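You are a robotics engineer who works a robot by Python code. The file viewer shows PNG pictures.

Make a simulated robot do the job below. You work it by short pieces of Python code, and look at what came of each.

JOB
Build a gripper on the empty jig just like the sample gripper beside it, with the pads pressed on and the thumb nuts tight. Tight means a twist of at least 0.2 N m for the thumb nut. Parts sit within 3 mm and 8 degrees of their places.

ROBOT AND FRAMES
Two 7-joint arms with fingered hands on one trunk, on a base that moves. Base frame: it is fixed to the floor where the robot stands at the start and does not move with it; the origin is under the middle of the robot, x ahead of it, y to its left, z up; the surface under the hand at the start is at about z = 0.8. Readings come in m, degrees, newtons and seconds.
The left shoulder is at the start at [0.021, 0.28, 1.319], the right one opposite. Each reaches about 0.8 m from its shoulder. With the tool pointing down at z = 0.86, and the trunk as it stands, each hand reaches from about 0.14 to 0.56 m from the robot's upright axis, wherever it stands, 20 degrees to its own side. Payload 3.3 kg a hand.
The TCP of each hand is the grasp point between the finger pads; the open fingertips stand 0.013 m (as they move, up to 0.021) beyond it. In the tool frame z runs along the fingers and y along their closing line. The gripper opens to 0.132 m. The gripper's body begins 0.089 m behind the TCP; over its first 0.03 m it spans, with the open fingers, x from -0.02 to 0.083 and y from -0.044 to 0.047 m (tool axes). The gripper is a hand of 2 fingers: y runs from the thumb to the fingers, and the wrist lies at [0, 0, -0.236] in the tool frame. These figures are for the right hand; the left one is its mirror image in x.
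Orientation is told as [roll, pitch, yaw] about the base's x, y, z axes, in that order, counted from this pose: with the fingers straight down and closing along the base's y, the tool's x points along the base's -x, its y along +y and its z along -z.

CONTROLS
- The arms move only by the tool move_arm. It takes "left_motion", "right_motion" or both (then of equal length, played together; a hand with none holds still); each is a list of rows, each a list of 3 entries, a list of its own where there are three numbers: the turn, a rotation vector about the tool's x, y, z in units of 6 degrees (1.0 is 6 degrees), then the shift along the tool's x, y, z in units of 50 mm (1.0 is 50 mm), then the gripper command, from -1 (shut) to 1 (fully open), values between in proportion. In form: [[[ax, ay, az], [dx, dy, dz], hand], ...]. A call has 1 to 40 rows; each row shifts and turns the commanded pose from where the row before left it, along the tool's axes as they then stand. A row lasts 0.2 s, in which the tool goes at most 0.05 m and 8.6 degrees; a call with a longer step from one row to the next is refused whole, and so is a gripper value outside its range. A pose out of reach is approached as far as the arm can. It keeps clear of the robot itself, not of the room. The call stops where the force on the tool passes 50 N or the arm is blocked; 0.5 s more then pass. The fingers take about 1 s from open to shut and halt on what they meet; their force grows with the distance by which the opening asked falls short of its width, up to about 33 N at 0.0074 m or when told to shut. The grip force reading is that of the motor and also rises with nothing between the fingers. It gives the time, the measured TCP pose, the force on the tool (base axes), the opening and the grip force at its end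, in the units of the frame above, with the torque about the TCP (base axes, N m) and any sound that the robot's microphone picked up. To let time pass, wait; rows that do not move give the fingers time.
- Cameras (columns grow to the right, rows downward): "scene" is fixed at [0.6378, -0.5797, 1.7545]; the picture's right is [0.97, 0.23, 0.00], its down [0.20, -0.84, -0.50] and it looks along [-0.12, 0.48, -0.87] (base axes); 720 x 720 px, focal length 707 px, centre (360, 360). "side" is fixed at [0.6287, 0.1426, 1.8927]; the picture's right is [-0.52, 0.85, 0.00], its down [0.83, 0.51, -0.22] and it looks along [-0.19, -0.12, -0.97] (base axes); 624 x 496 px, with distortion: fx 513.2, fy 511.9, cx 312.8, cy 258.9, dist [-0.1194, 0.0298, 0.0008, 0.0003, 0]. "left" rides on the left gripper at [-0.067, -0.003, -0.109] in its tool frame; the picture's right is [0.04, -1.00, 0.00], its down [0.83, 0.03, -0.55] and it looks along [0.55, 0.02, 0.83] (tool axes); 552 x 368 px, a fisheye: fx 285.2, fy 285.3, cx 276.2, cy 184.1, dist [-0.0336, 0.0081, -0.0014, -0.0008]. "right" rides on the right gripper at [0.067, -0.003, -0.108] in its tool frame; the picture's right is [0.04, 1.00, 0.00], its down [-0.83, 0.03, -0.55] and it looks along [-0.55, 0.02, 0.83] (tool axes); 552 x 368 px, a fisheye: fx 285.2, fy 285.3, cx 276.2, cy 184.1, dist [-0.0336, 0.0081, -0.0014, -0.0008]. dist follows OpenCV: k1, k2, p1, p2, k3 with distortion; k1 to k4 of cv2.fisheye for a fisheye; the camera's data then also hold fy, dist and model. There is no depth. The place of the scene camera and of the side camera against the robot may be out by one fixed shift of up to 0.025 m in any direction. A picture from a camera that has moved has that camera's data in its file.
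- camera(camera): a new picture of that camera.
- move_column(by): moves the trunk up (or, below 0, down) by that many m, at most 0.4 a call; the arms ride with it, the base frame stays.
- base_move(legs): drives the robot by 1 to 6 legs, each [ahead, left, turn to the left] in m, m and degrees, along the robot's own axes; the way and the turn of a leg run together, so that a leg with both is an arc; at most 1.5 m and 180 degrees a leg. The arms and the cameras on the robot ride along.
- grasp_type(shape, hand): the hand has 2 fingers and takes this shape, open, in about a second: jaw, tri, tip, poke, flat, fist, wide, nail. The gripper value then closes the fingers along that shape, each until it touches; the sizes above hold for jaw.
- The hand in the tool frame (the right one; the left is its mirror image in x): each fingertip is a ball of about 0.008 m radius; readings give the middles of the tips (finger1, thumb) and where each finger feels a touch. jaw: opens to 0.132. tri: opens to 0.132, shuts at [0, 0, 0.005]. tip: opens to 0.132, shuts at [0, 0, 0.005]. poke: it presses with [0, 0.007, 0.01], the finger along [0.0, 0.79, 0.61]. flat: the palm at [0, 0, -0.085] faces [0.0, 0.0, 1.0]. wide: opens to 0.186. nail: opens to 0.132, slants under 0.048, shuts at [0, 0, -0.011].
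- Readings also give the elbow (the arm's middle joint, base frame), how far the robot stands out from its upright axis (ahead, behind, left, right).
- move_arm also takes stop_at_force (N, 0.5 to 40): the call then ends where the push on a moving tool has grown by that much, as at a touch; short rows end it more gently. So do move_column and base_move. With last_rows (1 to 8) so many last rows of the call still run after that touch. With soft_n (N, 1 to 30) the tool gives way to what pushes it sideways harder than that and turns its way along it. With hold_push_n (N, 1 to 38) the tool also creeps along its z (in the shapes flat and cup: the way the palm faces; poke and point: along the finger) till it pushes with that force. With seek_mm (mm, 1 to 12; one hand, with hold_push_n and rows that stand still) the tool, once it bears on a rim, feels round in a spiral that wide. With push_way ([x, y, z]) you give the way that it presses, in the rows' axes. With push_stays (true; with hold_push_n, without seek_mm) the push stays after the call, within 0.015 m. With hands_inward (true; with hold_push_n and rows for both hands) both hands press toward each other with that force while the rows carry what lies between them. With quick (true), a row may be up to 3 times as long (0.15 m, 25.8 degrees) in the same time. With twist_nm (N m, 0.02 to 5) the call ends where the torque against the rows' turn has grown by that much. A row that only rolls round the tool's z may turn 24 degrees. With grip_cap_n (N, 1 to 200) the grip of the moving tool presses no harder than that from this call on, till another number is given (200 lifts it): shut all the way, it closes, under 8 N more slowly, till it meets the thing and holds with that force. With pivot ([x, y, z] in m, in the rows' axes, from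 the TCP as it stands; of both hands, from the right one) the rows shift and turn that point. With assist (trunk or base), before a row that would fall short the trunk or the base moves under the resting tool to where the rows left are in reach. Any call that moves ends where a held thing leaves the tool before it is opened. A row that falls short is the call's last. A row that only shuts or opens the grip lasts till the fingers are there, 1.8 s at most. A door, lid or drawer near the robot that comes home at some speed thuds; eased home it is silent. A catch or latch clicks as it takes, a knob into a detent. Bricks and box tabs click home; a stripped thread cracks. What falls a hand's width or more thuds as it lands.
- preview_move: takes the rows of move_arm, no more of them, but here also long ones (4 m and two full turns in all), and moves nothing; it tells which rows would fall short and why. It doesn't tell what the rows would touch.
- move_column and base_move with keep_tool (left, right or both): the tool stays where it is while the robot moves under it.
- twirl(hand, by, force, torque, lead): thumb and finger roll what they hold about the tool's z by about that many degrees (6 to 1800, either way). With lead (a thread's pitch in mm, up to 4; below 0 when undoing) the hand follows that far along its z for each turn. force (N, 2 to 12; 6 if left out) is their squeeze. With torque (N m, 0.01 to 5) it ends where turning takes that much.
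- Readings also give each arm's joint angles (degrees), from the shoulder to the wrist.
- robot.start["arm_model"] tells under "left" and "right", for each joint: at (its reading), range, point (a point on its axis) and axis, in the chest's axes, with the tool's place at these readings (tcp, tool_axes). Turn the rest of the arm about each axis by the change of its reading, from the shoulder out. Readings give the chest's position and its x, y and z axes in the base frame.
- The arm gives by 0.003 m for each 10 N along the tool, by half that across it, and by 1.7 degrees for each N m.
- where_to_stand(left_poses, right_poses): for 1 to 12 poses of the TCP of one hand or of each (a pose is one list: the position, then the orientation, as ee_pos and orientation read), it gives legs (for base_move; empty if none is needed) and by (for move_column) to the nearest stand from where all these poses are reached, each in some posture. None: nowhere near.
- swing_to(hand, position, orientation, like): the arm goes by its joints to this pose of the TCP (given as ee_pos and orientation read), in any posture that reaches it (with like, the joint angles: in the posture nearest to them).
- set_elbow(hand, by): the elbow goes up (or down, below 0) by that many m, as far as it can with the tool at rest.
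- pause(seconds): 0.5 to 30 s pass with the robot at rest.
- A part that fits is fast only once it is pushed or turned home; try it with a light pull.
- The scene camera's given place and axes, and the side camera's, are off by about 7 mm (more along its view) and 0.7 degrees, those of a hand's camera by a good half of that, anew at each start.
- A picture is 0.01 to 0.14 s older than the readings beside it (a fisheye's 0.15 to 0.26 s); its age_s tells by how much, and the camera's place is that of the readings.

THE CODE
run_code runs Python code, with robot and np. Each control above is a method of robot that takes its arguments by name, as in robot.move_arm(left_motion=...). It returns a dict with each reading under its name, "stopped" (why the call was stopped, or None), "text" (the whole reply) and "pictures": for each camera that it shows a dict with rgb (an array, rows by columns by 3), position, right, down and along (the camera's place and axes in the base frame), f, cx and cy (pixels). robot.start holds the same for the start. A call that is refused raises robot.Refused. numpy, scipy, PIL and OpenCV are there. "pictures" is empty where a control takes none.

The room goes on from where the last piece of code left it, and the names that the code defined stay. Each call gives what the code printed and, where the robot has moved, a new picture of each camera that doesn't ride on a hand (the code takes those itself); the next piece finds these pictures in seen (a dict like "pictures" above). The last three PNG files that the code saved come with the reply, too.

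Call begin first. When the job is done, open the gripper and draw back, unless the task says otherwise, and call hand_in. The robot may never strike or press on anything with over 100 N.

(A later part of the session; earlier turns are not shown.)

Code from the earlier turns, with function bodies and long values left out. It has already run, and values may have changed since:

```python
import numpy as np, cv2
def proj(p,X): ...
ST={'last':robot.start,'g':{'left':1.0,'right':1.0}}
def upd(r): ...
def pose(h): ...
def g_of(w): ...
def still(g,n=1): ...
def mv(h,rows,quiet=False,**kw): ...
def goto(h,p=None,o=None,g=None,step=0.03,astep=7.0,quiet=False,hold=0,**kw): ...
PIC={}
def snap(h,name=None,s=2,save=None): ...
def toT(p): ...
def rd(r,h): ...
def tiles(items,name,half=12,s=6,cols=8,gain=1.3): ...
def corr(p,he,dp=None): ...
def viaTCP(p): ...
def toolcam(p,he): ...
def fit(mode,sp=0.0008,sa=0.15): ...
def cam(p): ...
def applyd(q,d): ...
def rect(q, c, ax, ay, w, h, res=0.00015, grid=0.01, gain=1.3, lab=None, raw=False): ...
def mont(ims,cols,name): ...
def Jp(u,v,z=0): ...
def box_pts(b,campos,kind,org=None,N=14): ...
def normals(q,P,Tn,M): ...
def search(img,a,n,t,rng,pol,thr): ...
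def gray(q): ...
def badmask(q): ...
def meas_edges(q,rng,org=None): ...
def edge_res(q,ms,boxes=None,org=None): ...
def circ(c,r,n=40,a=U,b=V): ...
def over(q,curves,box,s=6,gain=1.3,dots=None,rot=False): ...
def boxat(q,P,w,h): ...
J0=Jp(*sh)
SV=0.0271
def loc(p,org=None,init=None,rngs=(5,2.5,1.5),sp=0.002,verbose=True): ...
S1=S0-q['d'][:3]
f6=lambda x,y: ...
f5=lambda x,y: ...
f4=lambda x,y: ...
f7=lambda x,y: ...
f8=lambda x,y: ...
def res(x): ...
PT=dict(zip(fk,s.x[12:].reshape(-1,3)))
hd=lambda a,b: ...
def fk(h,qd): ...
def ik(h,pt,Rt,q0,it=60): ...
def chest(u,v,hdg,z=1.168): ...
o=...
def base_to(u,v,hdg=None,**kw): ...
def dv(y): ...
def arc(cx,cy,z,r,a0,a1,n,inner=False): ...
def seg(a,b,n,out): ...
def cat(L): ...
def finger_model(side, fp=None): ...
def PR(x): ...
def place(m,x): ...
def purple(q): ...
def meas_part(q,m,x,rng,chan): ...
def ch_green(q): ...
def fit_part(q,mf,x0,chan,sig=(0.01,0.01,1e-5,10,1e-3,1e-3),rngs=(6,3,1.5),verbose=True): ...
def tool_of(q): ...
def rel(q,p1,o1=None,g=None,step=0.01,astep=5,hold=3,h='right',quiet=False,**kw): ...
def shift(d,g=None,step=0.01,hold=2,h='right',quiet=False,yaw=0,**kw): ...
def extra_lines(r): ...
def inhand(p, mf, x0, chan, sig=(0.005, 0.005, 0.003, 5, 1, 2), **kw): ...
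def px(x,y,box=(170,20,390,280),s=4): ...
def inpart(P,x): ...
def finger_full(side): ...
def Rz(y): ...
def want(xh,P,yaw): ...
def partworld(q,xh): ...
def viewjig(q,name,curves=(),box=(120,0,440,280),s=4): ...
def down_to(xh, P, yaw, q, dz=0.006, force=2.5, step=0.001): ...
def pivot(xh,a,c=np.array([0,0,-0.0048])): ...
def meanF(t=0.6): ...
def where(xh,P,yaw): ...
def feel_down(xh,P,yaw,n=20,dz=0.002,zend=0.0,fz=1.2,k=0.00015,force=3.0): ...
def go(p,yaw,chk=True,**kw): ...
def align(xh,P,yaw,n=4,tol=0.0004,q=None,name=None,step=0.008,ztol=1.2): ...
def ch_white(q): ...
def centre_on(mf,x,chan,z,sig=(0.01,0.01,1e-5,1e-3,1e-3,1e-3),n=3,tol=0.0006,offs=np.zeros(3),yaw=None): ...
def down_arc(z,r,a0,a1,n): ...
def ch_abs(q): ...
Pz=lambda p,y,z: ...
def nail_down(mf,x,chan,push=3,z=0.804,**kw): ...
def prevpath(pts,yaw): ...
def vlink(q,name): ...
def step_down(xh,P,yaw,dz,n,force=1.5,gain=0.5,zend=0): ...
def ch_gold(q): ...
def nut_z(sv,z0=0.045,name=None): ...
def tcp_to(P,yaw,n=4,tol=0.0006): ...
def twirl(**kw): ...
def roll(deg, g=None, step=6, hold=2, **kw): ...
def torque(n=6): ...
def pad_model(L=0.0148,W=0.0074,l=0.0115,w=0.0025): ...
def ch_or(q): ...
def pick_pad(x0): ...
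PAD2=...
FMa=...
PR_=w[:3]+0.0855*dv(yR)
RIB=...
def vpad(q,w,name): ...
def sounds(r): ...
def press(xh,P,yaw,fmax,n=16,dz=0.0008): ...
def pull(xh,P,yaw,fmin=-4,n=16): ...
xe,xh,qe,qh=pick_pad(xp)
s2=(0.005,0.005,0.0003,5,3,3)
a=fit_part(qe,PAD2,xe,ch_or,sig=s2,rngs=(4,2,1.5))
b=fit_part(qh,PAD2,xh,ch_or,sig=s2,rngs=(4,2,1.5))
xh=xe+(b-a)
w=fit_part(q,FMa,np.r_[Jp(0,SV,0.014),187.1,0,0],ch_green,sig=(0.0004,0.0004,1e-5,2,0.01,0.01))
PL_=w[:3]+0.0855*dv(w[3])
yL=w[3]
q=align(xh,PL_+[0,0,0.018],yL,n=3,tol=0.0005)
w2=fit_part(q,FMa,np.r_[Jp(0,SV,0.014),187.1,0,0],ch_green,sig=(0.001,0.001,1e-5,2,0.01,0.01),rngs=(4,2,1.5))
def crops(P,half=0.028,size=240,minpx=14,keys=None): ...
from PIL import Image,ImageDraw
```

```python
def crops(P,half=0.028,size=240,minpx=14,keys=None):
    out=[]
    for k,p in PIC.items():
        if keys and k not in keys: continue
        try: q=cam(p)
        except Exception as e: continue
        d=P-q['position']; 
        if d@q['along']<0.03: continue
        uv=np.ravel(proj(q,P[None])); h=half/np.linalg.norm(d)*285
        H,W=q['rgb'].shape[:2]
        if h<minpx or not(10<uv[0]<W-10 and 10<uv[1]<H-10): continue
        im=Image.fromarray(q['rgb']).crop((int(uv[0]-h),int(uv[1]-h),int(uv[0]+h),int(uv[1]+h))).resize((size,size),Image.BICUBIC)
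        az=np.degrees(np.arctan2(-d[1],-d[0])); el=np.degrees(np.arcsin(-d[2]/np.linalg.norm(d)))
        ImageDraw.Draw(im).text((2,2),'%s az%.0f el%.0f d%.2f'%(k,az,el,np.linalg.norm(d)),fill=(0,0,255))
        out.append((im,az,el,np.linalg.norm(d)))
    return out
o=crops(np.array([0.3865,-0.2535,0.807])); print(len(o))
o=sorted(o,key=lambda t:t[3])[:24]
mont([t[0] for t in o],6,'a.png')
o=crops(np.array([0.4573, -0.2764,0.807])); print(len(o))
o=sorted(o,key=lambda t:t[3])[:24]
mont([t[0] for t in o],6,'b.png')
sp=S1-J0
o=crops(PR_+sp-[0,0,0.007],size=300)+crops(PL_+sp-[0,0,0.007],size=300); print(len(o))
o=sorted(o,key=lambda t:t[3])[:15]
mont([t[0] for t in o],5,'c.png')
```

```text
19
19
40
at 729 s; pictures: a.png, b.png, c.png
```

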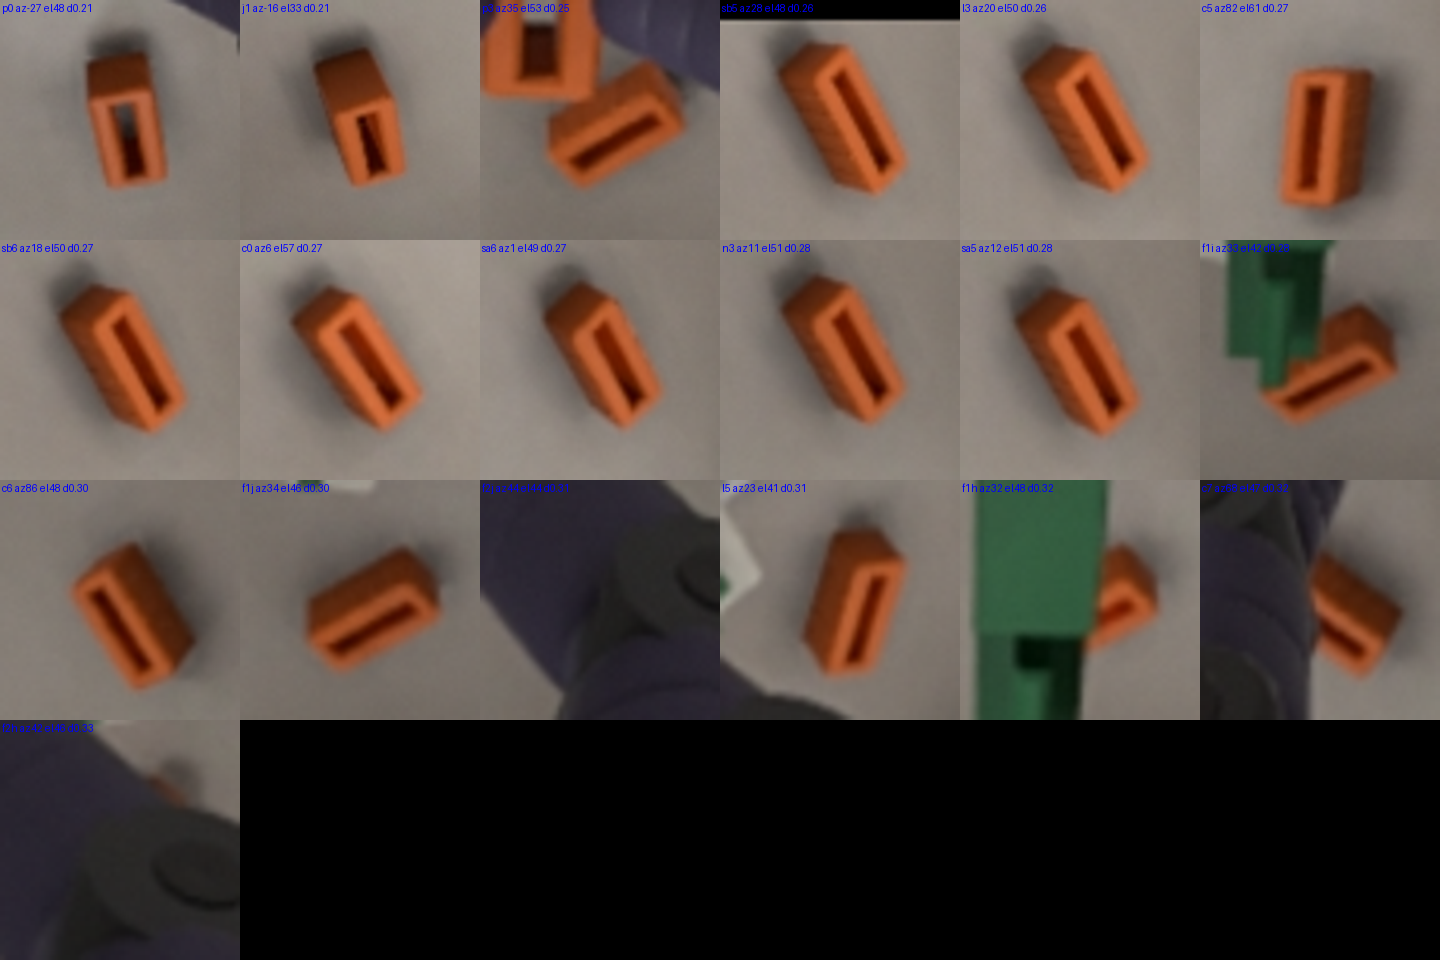

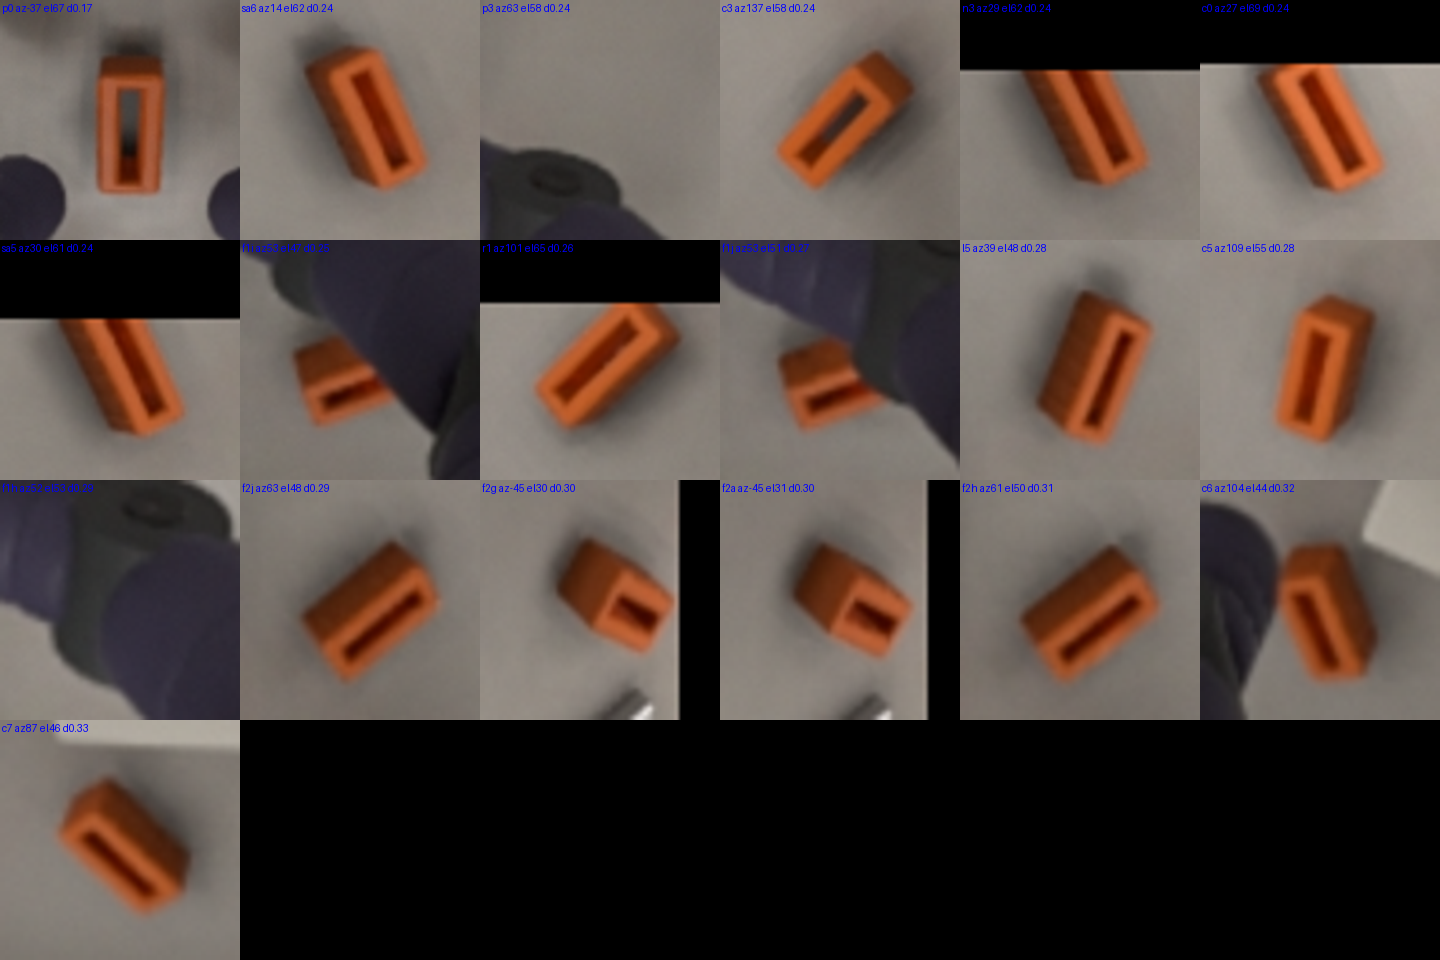

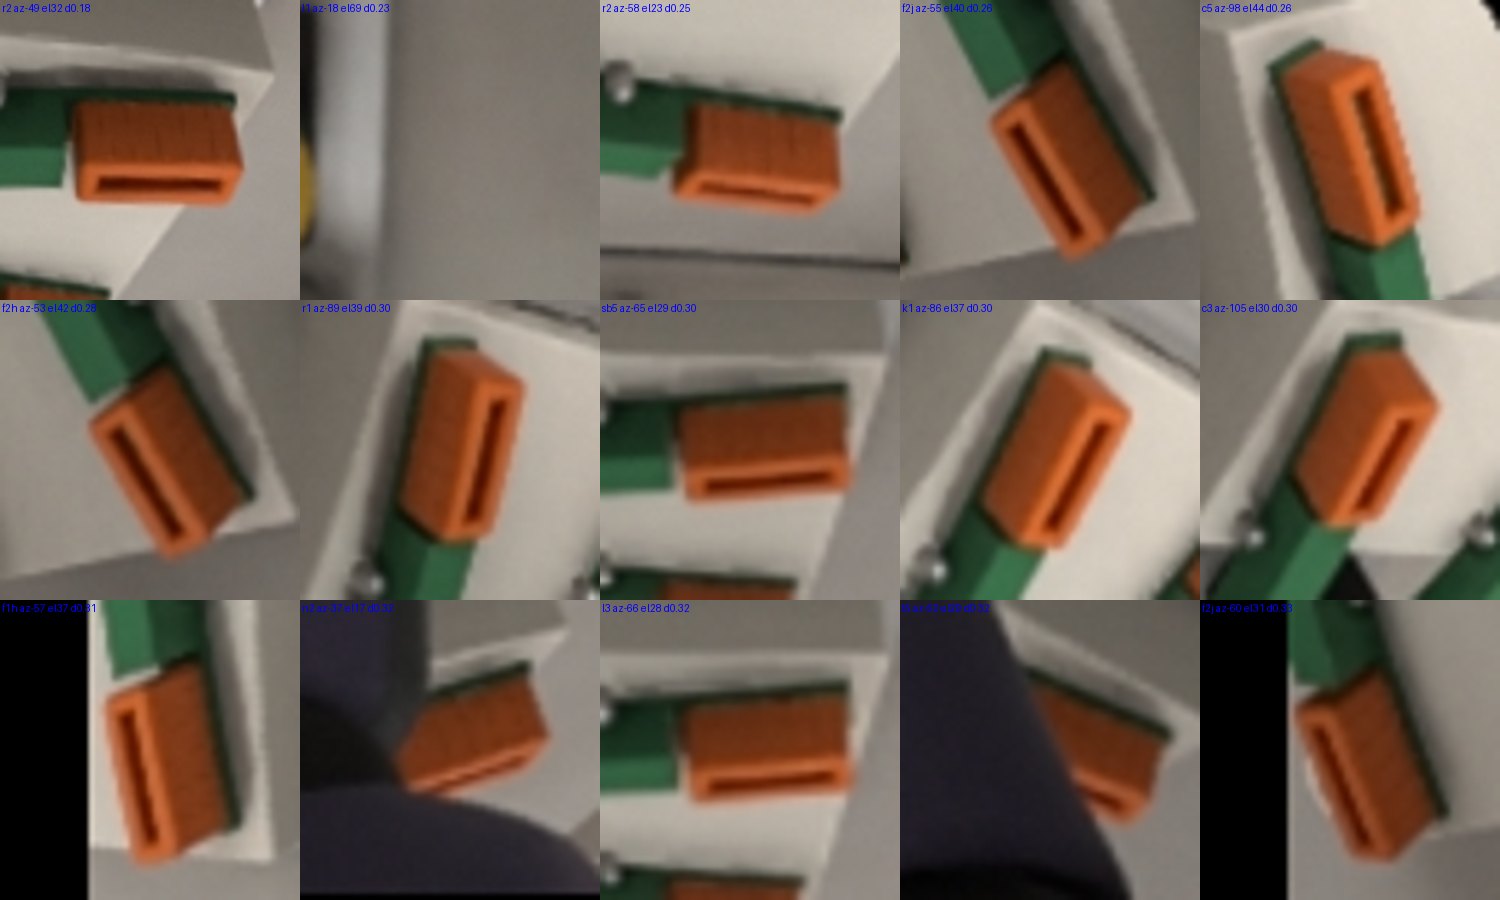

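```python
q=align(xh,PL_+[0,0,0.015],yL,n=2,tol=0.0004)
q,e,F=feel_down(xh,PL_,yL,n=14,dz=0.0015)
vpad(q,w,'a.png')
```

```text
err u,v,z mm [-0.34  0.49  3.3 ] yaw,roll,pitch 0.18 [0.29 0.13]
   err u,v,z mm [ 0.69  0.16 -0.3 ] yaw,roll,pitch 0.14 [0.27 0.15]
   err u,v,z mm [-0.68 -0.33 -0.27] yaw,roll,pitch 0.09 [0.24 0.06]
   [-0.22 -0.13 13.32] 0.18 F [0.2 0.3 0.3] T [0.02, -0.01, 0.0]
   [-0.53  0.33 12.2 ] 0.12 F [-0.4 -0.3  0. ] T [-0.01, -0.05, -0.01]
   [ 0.05  0.69 11.  ] 0.07 F [ 0.2  0.1 -0.1] T [0.0, 0.01, -0.02]
   [-0.8  -0.32  9.18] 0.16 F [-0.3  0.1 -0.2] T [-0.01, 0.03, 0.01]
   [-0.66 -0.53  7.71] 0.15 F [0.1 0.3 0.4] T [-0.04, -0.01, -0.01]
   [ 0.01 -0.11  5.94] 0.11 F [-0.4  0.4 -0. ] T [0.01, 0.0, -0.02]
   [ 0.22 -0.32  4.6 ] 0.19 F [-2.5  0.6 -0.1] T [-0.03, 0.02, 0.01]
   [0.33 0.31 3.65] 0.09 F [-1.8  0.4  0.3] T [-0.05, 0.02, 0.01]
   [-0.38 -0.25  1.84] 0.15 F [ 0.2 -0.  -0. ] T [0.0, -0.01, -0.01]
   [-0.47 -0.53  0.45] 0.17 F [-0.1  0.1 -0.4] T [-0.02, -0.02, 0.04]
   [-0.47 -0.51  0.46] 0.17 F [ 0.  -0.3 -0.1] T [0.0, -0.03, -0.02]
   [-0.42  0.24  0.19] 0.14 F [ 0.2  0.4 -0.3] T [0.03, -0.02, 0.01]
finger moved [ 0.79  1.04 -0.  ]
at 749 s; pictures: scene, side, a.png
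```

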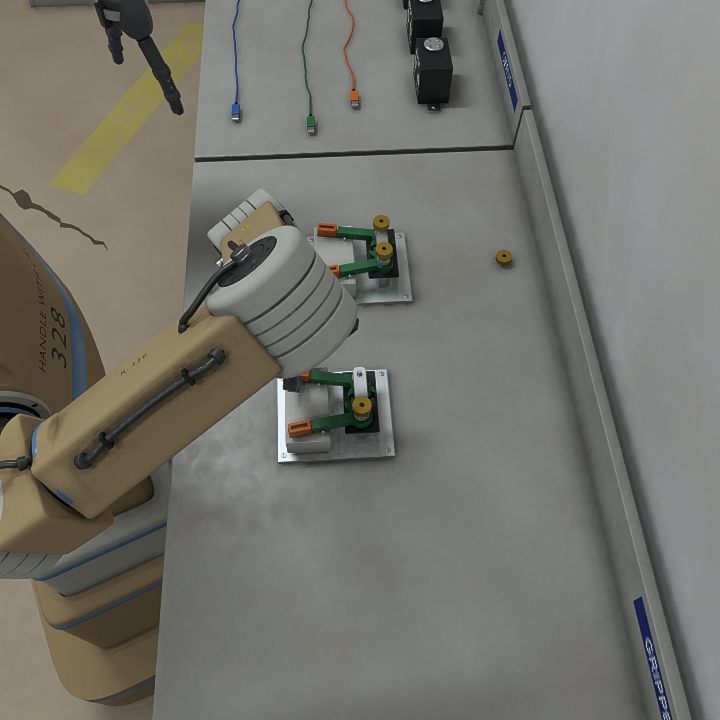

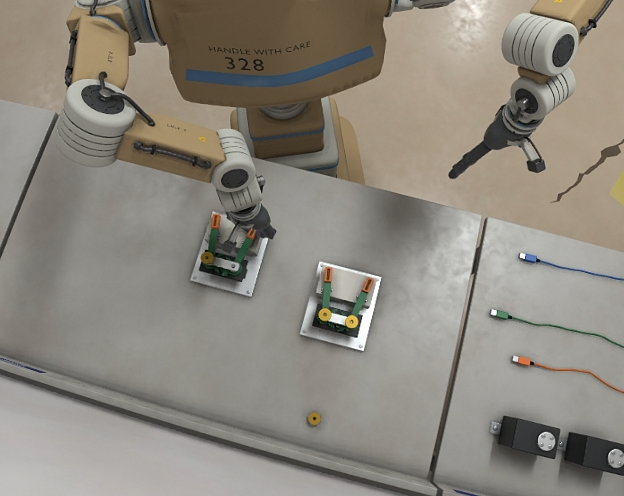

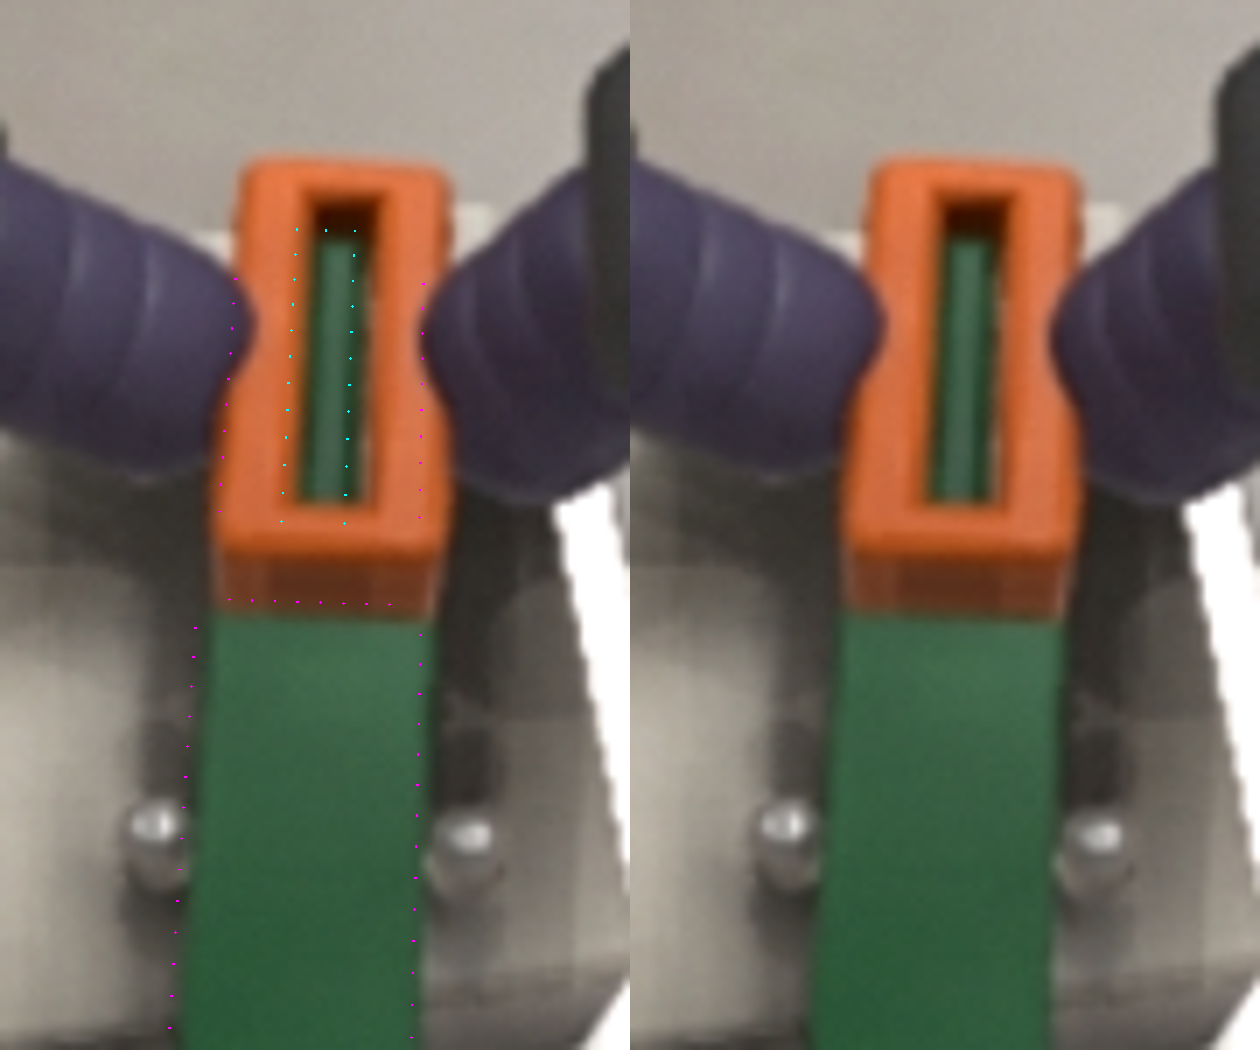

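```python
r=mv('right',still(-1,4),grip_cap_n=30); extra_lines(r)
q=press(xh,PL_,yL,23,n=20,dz=0.001)
vpad(q,w,'a.png')
```

```text
right t 750.3 pos [0.4339, -0.1186, 0.8633] ori [0.2, 1.5, -173.4] F [0.7, 0.1, 0.2] T [-0.02, 0.03, 0.01] open 0.0116 gf 30.0 stopped: None
   | right_mean force: [-0.05, 0.3, -0.23]
   | right_fingertips: [[0.0001, 0.0118, 0.0042], [0.0004, -0.0121, 0.0042]]
   | right_touch: [[-0.0001, 0.0075, 0.0037], [0.0002, -0.0064, 0.0035]]
   [-0.92 -0.34 -0.9 ] pad z in hand -0.85 F [ 0.1 -0.1  0. ] 0.0116 []
   [-0.46  0.1  -1.19] pad z in hand -0.51 F [-0.3 -0.1  2.8] 0.0117 []
   [-0.53  0.08 -1.45] pad z in hand -0.37 F [0.6 0.8 5.1] 0.0118 []
   [-0.58  0.06 -1.46] pad z in hand -0.47 F [0.4 0.1 4.7] 0.0124 []
   [-0.38  0.12 -1.94] pad z in hand -0.47 F [-1.2  0.6  7.6] 0.0125 []
   [-0.36  0.5  -1.95] pad z in hand -0.68 F [-0.3 -1.6  8.9] 0.0128 []
   [-0.31  0.8  -2.2 ] pad z in hand 0.22 F [-0.1 -1.7 11.3] 0.0129 []
   [-0.36  0.75 -2.39] pad z in hand 0.04 F [-0.2 -0.1 13.6] 0.013 []
   [-0.15  0.86 -2.7 ] pad z in hand 0.58 F [-2.1 -0.5 15.9] 0.0131 []
   [-0.16  1.11 -2.95] pad z in hand 0.52 F [-0.8 -1.  18.8] 0.013 []
   [-0.16  1.16 -2.91] pad z in hand 0.56 F [-0.8 -0.6 18.6] 0.013 []
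   [-0.14  1.44 -3.23] pad z in hand 0.8 F [-0.4 -1.4 21.6] 0.0138 []
   [-0.13  1.38 -3.61] pad z in hand 1.01 F [-0.5 -0.1 24. ] 0.014 []
finger moved [ 0.86  1.28 -0.  ]
at 766 s; pictures: scene, side, a.png
```

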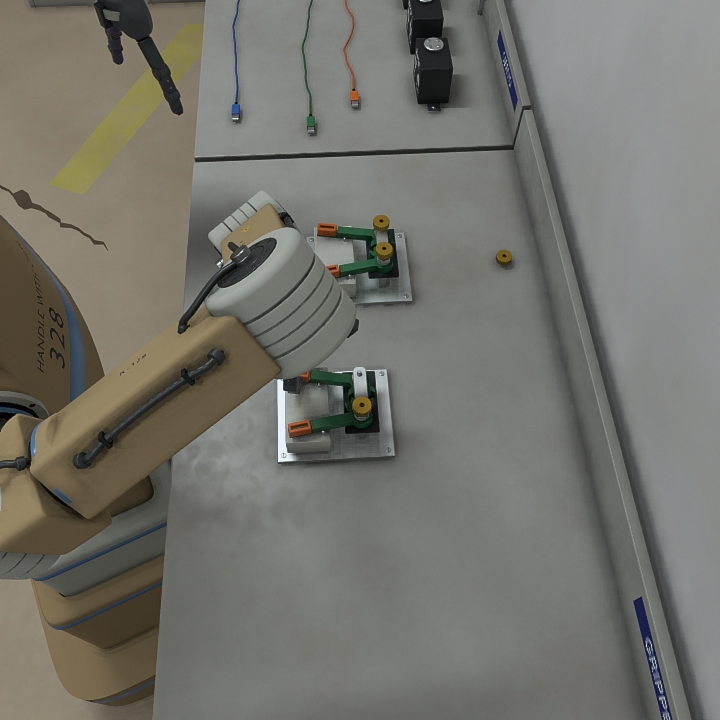

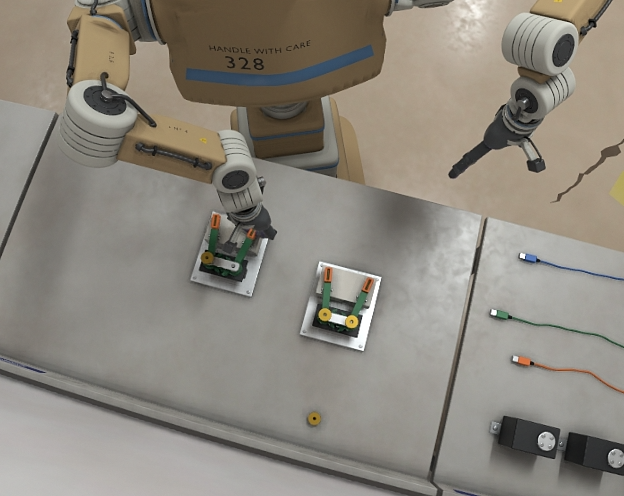

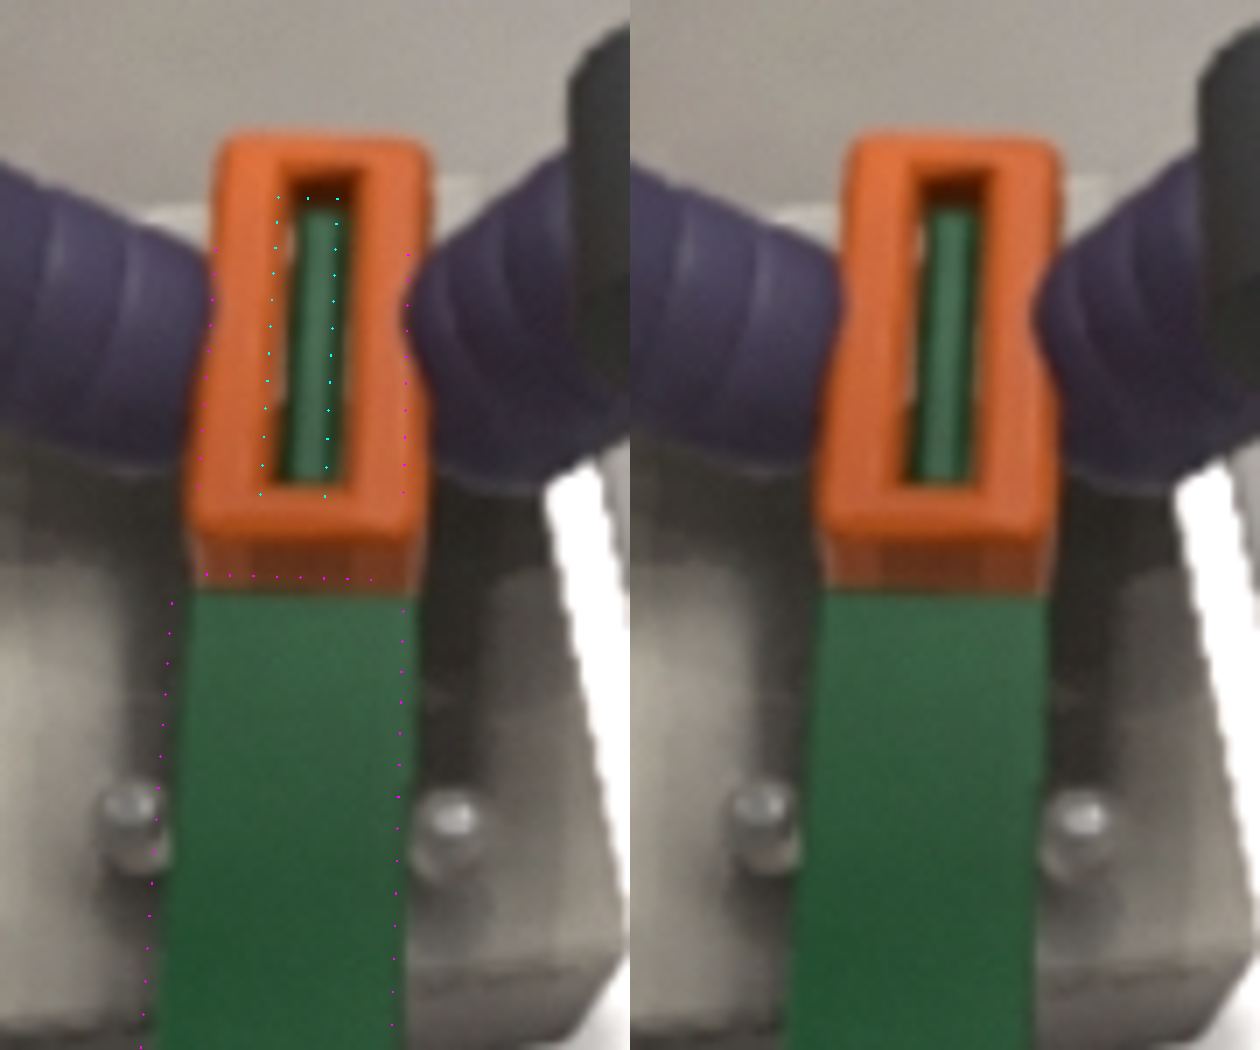

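```python
F,r=meanF(0.5)
for i in range(10):
    if F[2]<4: break
    lat=np.clip(F[:2]*0.00008,-0.0003,0.0003) if np.hypot(*F[:2])>1.5 else np.zeros(2)
    r=shift(np.r_[lat,0.002 if F[2]>10 else 0.001],hold=2,quiet=True); F,r=meanF(0.5); print(F)
r=mv('right',still(g_of(0.026),6)); print(ST['g'])
q=loc(snap('right'),init=ST.get('d'),rngs=(5,2.5,1.5),sp=0.004,verbose=False)
vpad(q,w,'a.png')
r=shift([0,0,0.045],step=0.01,hold=3)
qa_L=loc(snap('right'),init=ST.get('d'),rngs=(5,2.5,1.5),sp=0.004,verbose=True); pa_L,Ra_L=pose('right')
viewjig(qa_L,'b.png',box=(60,0,500,300),s=3)
```

```text
[-0.29  0.28 19.67]
[-0.52  0.73 16.69]
[-1.51 -0.33 11.64]
[-0.01 -0.14  8.24]
[0.03 0.76 4.29]
[ 0.25 -0.19  0.68]
right t 775.8 pos [0.4333, -0.1147, 0.861] ori [0.2, 1.4, -173.3] F [-0.6, 0.2, 0.3] T [0.0, 0.01, 0.03] open 0.0263 gf 0.2 stopped: None
{'left': 1.0, 'right': -0.6060606060606061}
finger moved [ 0.21  0.84 -0.  ]
right t 777.6 pos [0.4316, -0.1184, 0.9057] ori [0.2, 1.4, -173.3] F [0.6, -0.5, 0.3] T [-0.04, -0.02, 0.02] open 0.0263 gf 0.1 stopped: None
loc d mm [ 1.61  1.35 -1.61] deg [ 0.03  0.04 -0.15] n 38 inl 35 med 0.1
at 778 s; pictures: scene, side, a.png, b.png
```

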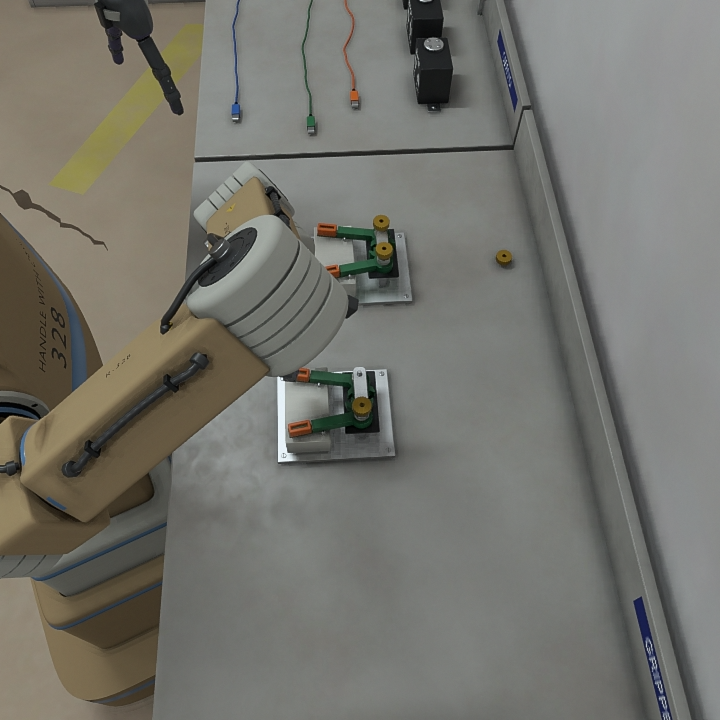

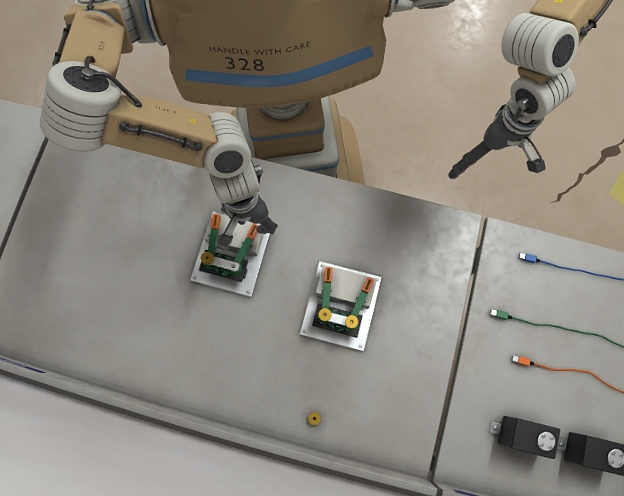

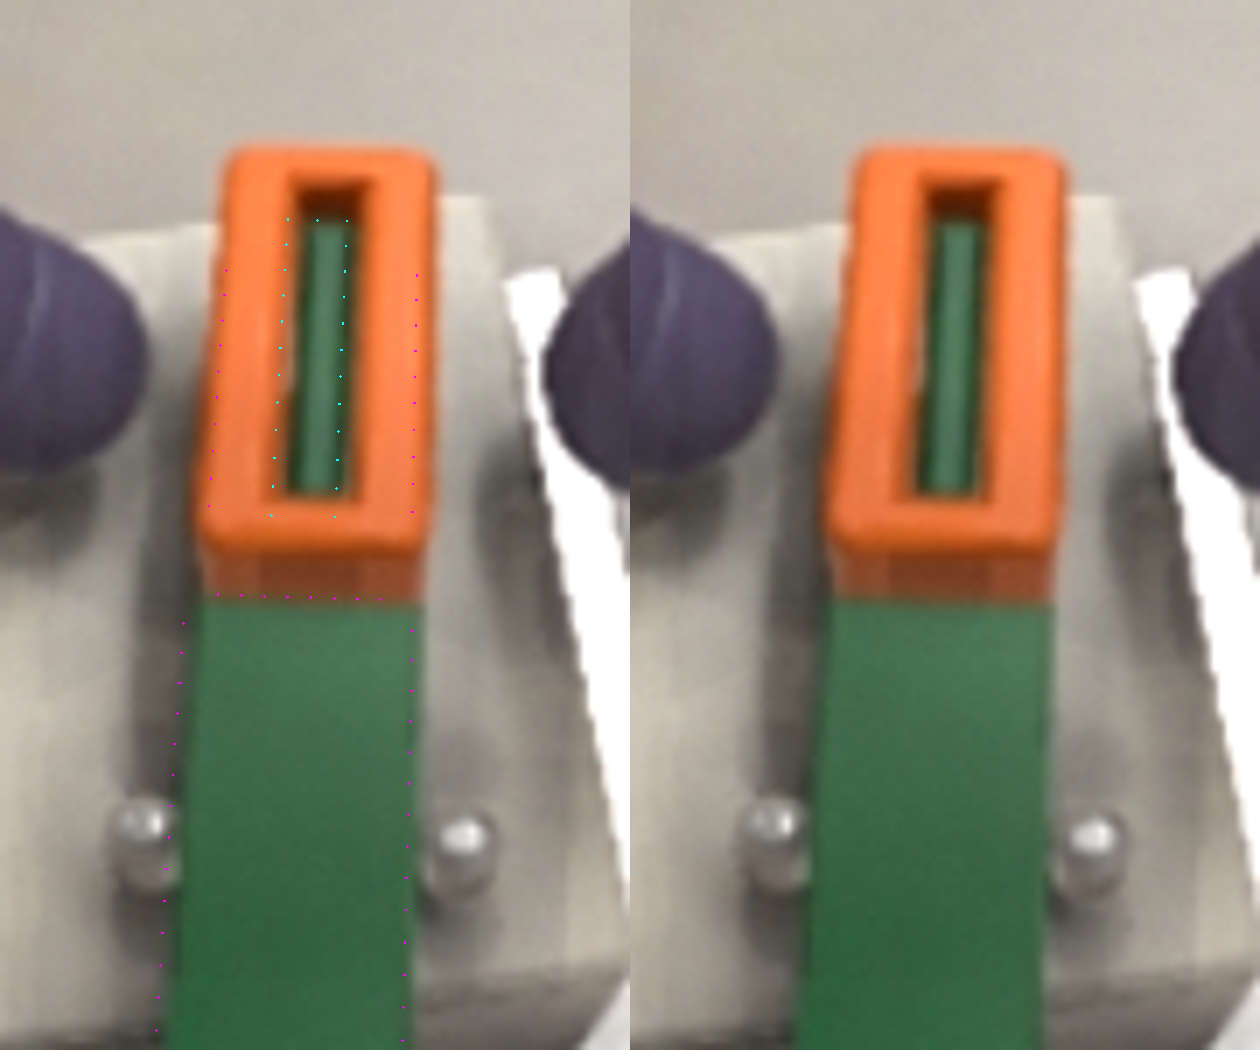

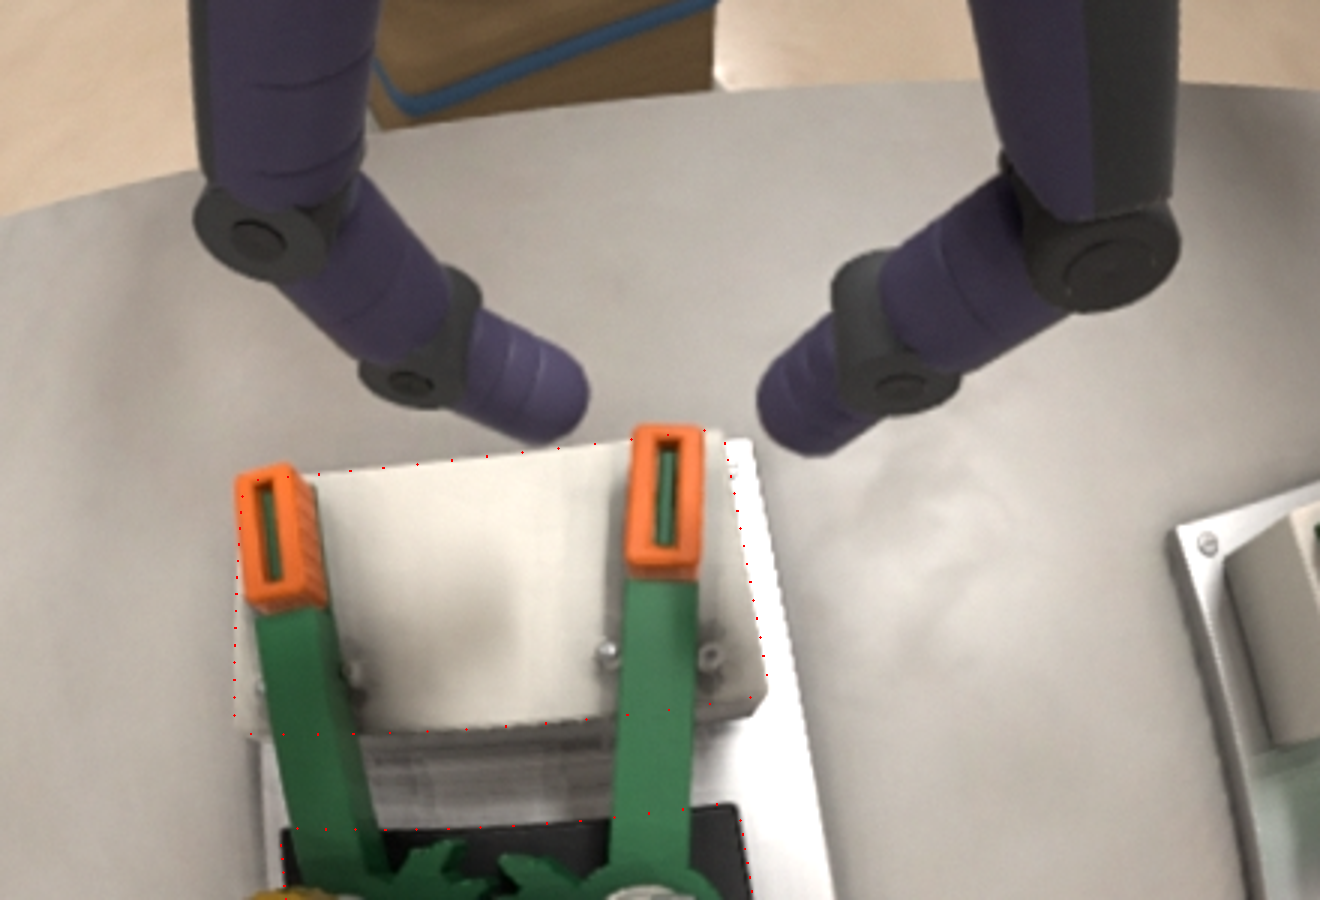

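```python
r=go(np.r_[pa_L[:2],0.955],187.1)
r=base_to(0.018,-0.04,40)
tg=pa_L+(S1-J0)
r=go(np.r_[tg[:2],0.955],186.7)
r=goto('right',tg,[0.2,1.4,186.7],hold=4)
qs=loc(snap('right','sL'),org=S1,rngs=(8,4,2,1.5),sp=0.006)
print(toT(qs['position']-S1)*1000, toT(qa_L['position']-J0)*1000)
mont([over(qa_L,[],(240,0,430,200),4,rot=True),over(qs,[],(240,0,430,200),4,rot=True)],2,'a.png')
```

```text
right t 778.6 pos [0.4351, -0.1166, 0.9555] ori [-0.1, -0.2, -172.9] F [-0.3, 0.2, 0.9] T [0.02, 0.01, 0.01] open 0.0266 gf 0.0 stopped: None
   joints [130.4, 5.3, -119.8, 105.7, -54.8, 30.1, -47.6]
base [ 0.0179 -0.042 ] 39.1 stopped None
right t 781.8 pos [0.4045, 0.1426, 0.9538] ori [0.2, -0.3, -173.3] F [0.3, 0.1, -0.6] T [0.01, 0.04, 0.01] open 0.0266 gf 0.0 stopped: None
   joints [128.1, 1.2, -124.4, 92.1, -55.1, 35.0, -56.8]
right t 783.0 pos [0.4049, 0.1453, 0.9073] ori [-0.2, 1.5, -173.3] F [-0.4, -1.3, 0.3] T [0.0, 0.03, -0.01] open 0.0266 gf 0.0 stopped: None
loc d mm [ 0.58 -1.5   2.5 ] deg [ 0.02  0.06 -0.04] n 38 inl 37 med 0.11
[-23.7186  34.2761 174.2366] [-21.7232  35.695  171.7333]
at 783 s; pictures: scene, side, a.png
```

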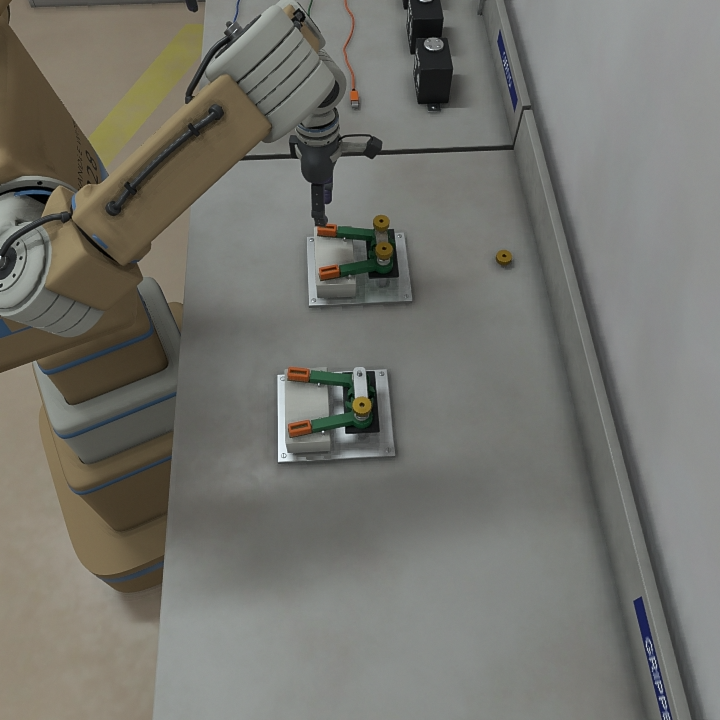

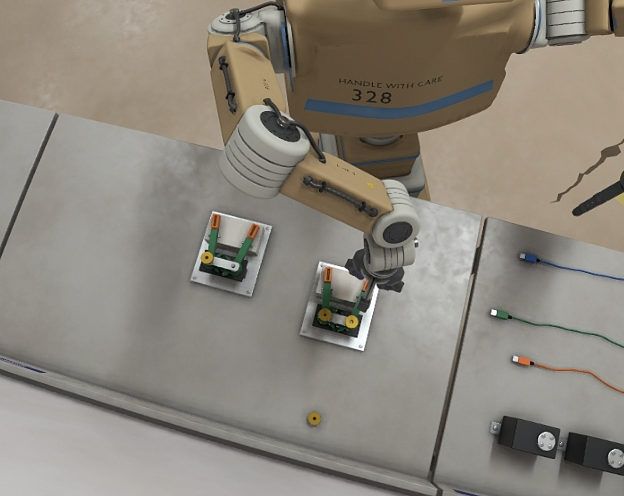

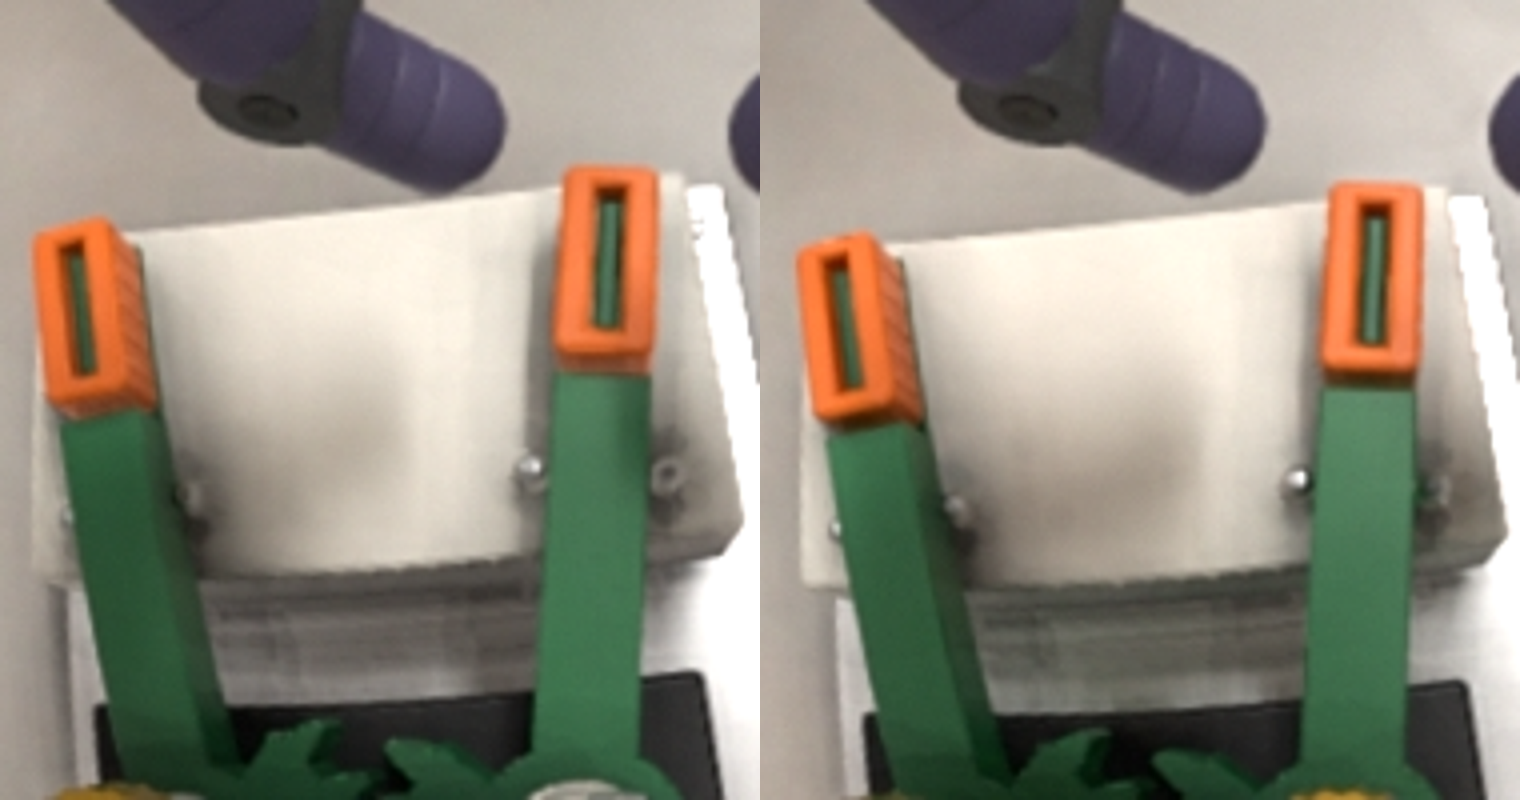

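```python
r=go(np.r_[tg[:2],0.96],186.7)
p=snap('left'); Image.fromarray(p['rgb']).resize((1104,736),Image.BICUBIC).save('a.png')
print(toT(p['position']),toT(p['along']),toT(p['right']))
print(ST['last']['stands out'],ST['last']['left_ee_pos'],ST['last']['left_orientation'])
for yaw in (17,197,60,107):
    print(yaw,robot.where_to_stand(right_poses=[[0.6908,0.1939,0.8152,0,0,yaw],[0.6908,0.1939,0.93,0,0,yaw]])['text'])
```

```text
right t 783.9 pos [0.4042, 0.1431, 0.9592] ori [0.0, 0.4, -173.4] F [-0.7, -0.2, 0.2] T [0.01, 0.0, 0.03] open 0.0266 gf 0.0 stopped: None
   joints [128.6, 1.1, -123.1, 92.3, -56.4, 35.1, -56.6]
[0.2402 0.453  1.1383] [-0.4414 -0.3328 -0.8334] [ 0.6029 -0.7978 -0.0008]
[0.484, 0.298, 0.559, 0.343] [0.0582, 0.448, 1.0287] [0.0, 0.0, 56.4]
17 legs: [[0.0, 0.0, 60.0]]
by: 0.0
197 legs: [[0.0, 0.0, 60.0]]
by: 0.0
60 legs: [[0.0, 0.0, 60.0]]
by: 0.0
107 legs: [[0.0, 0.0, 60.0]]
by: 0.0
at 784 s; pictures: scene, side, a.png
```

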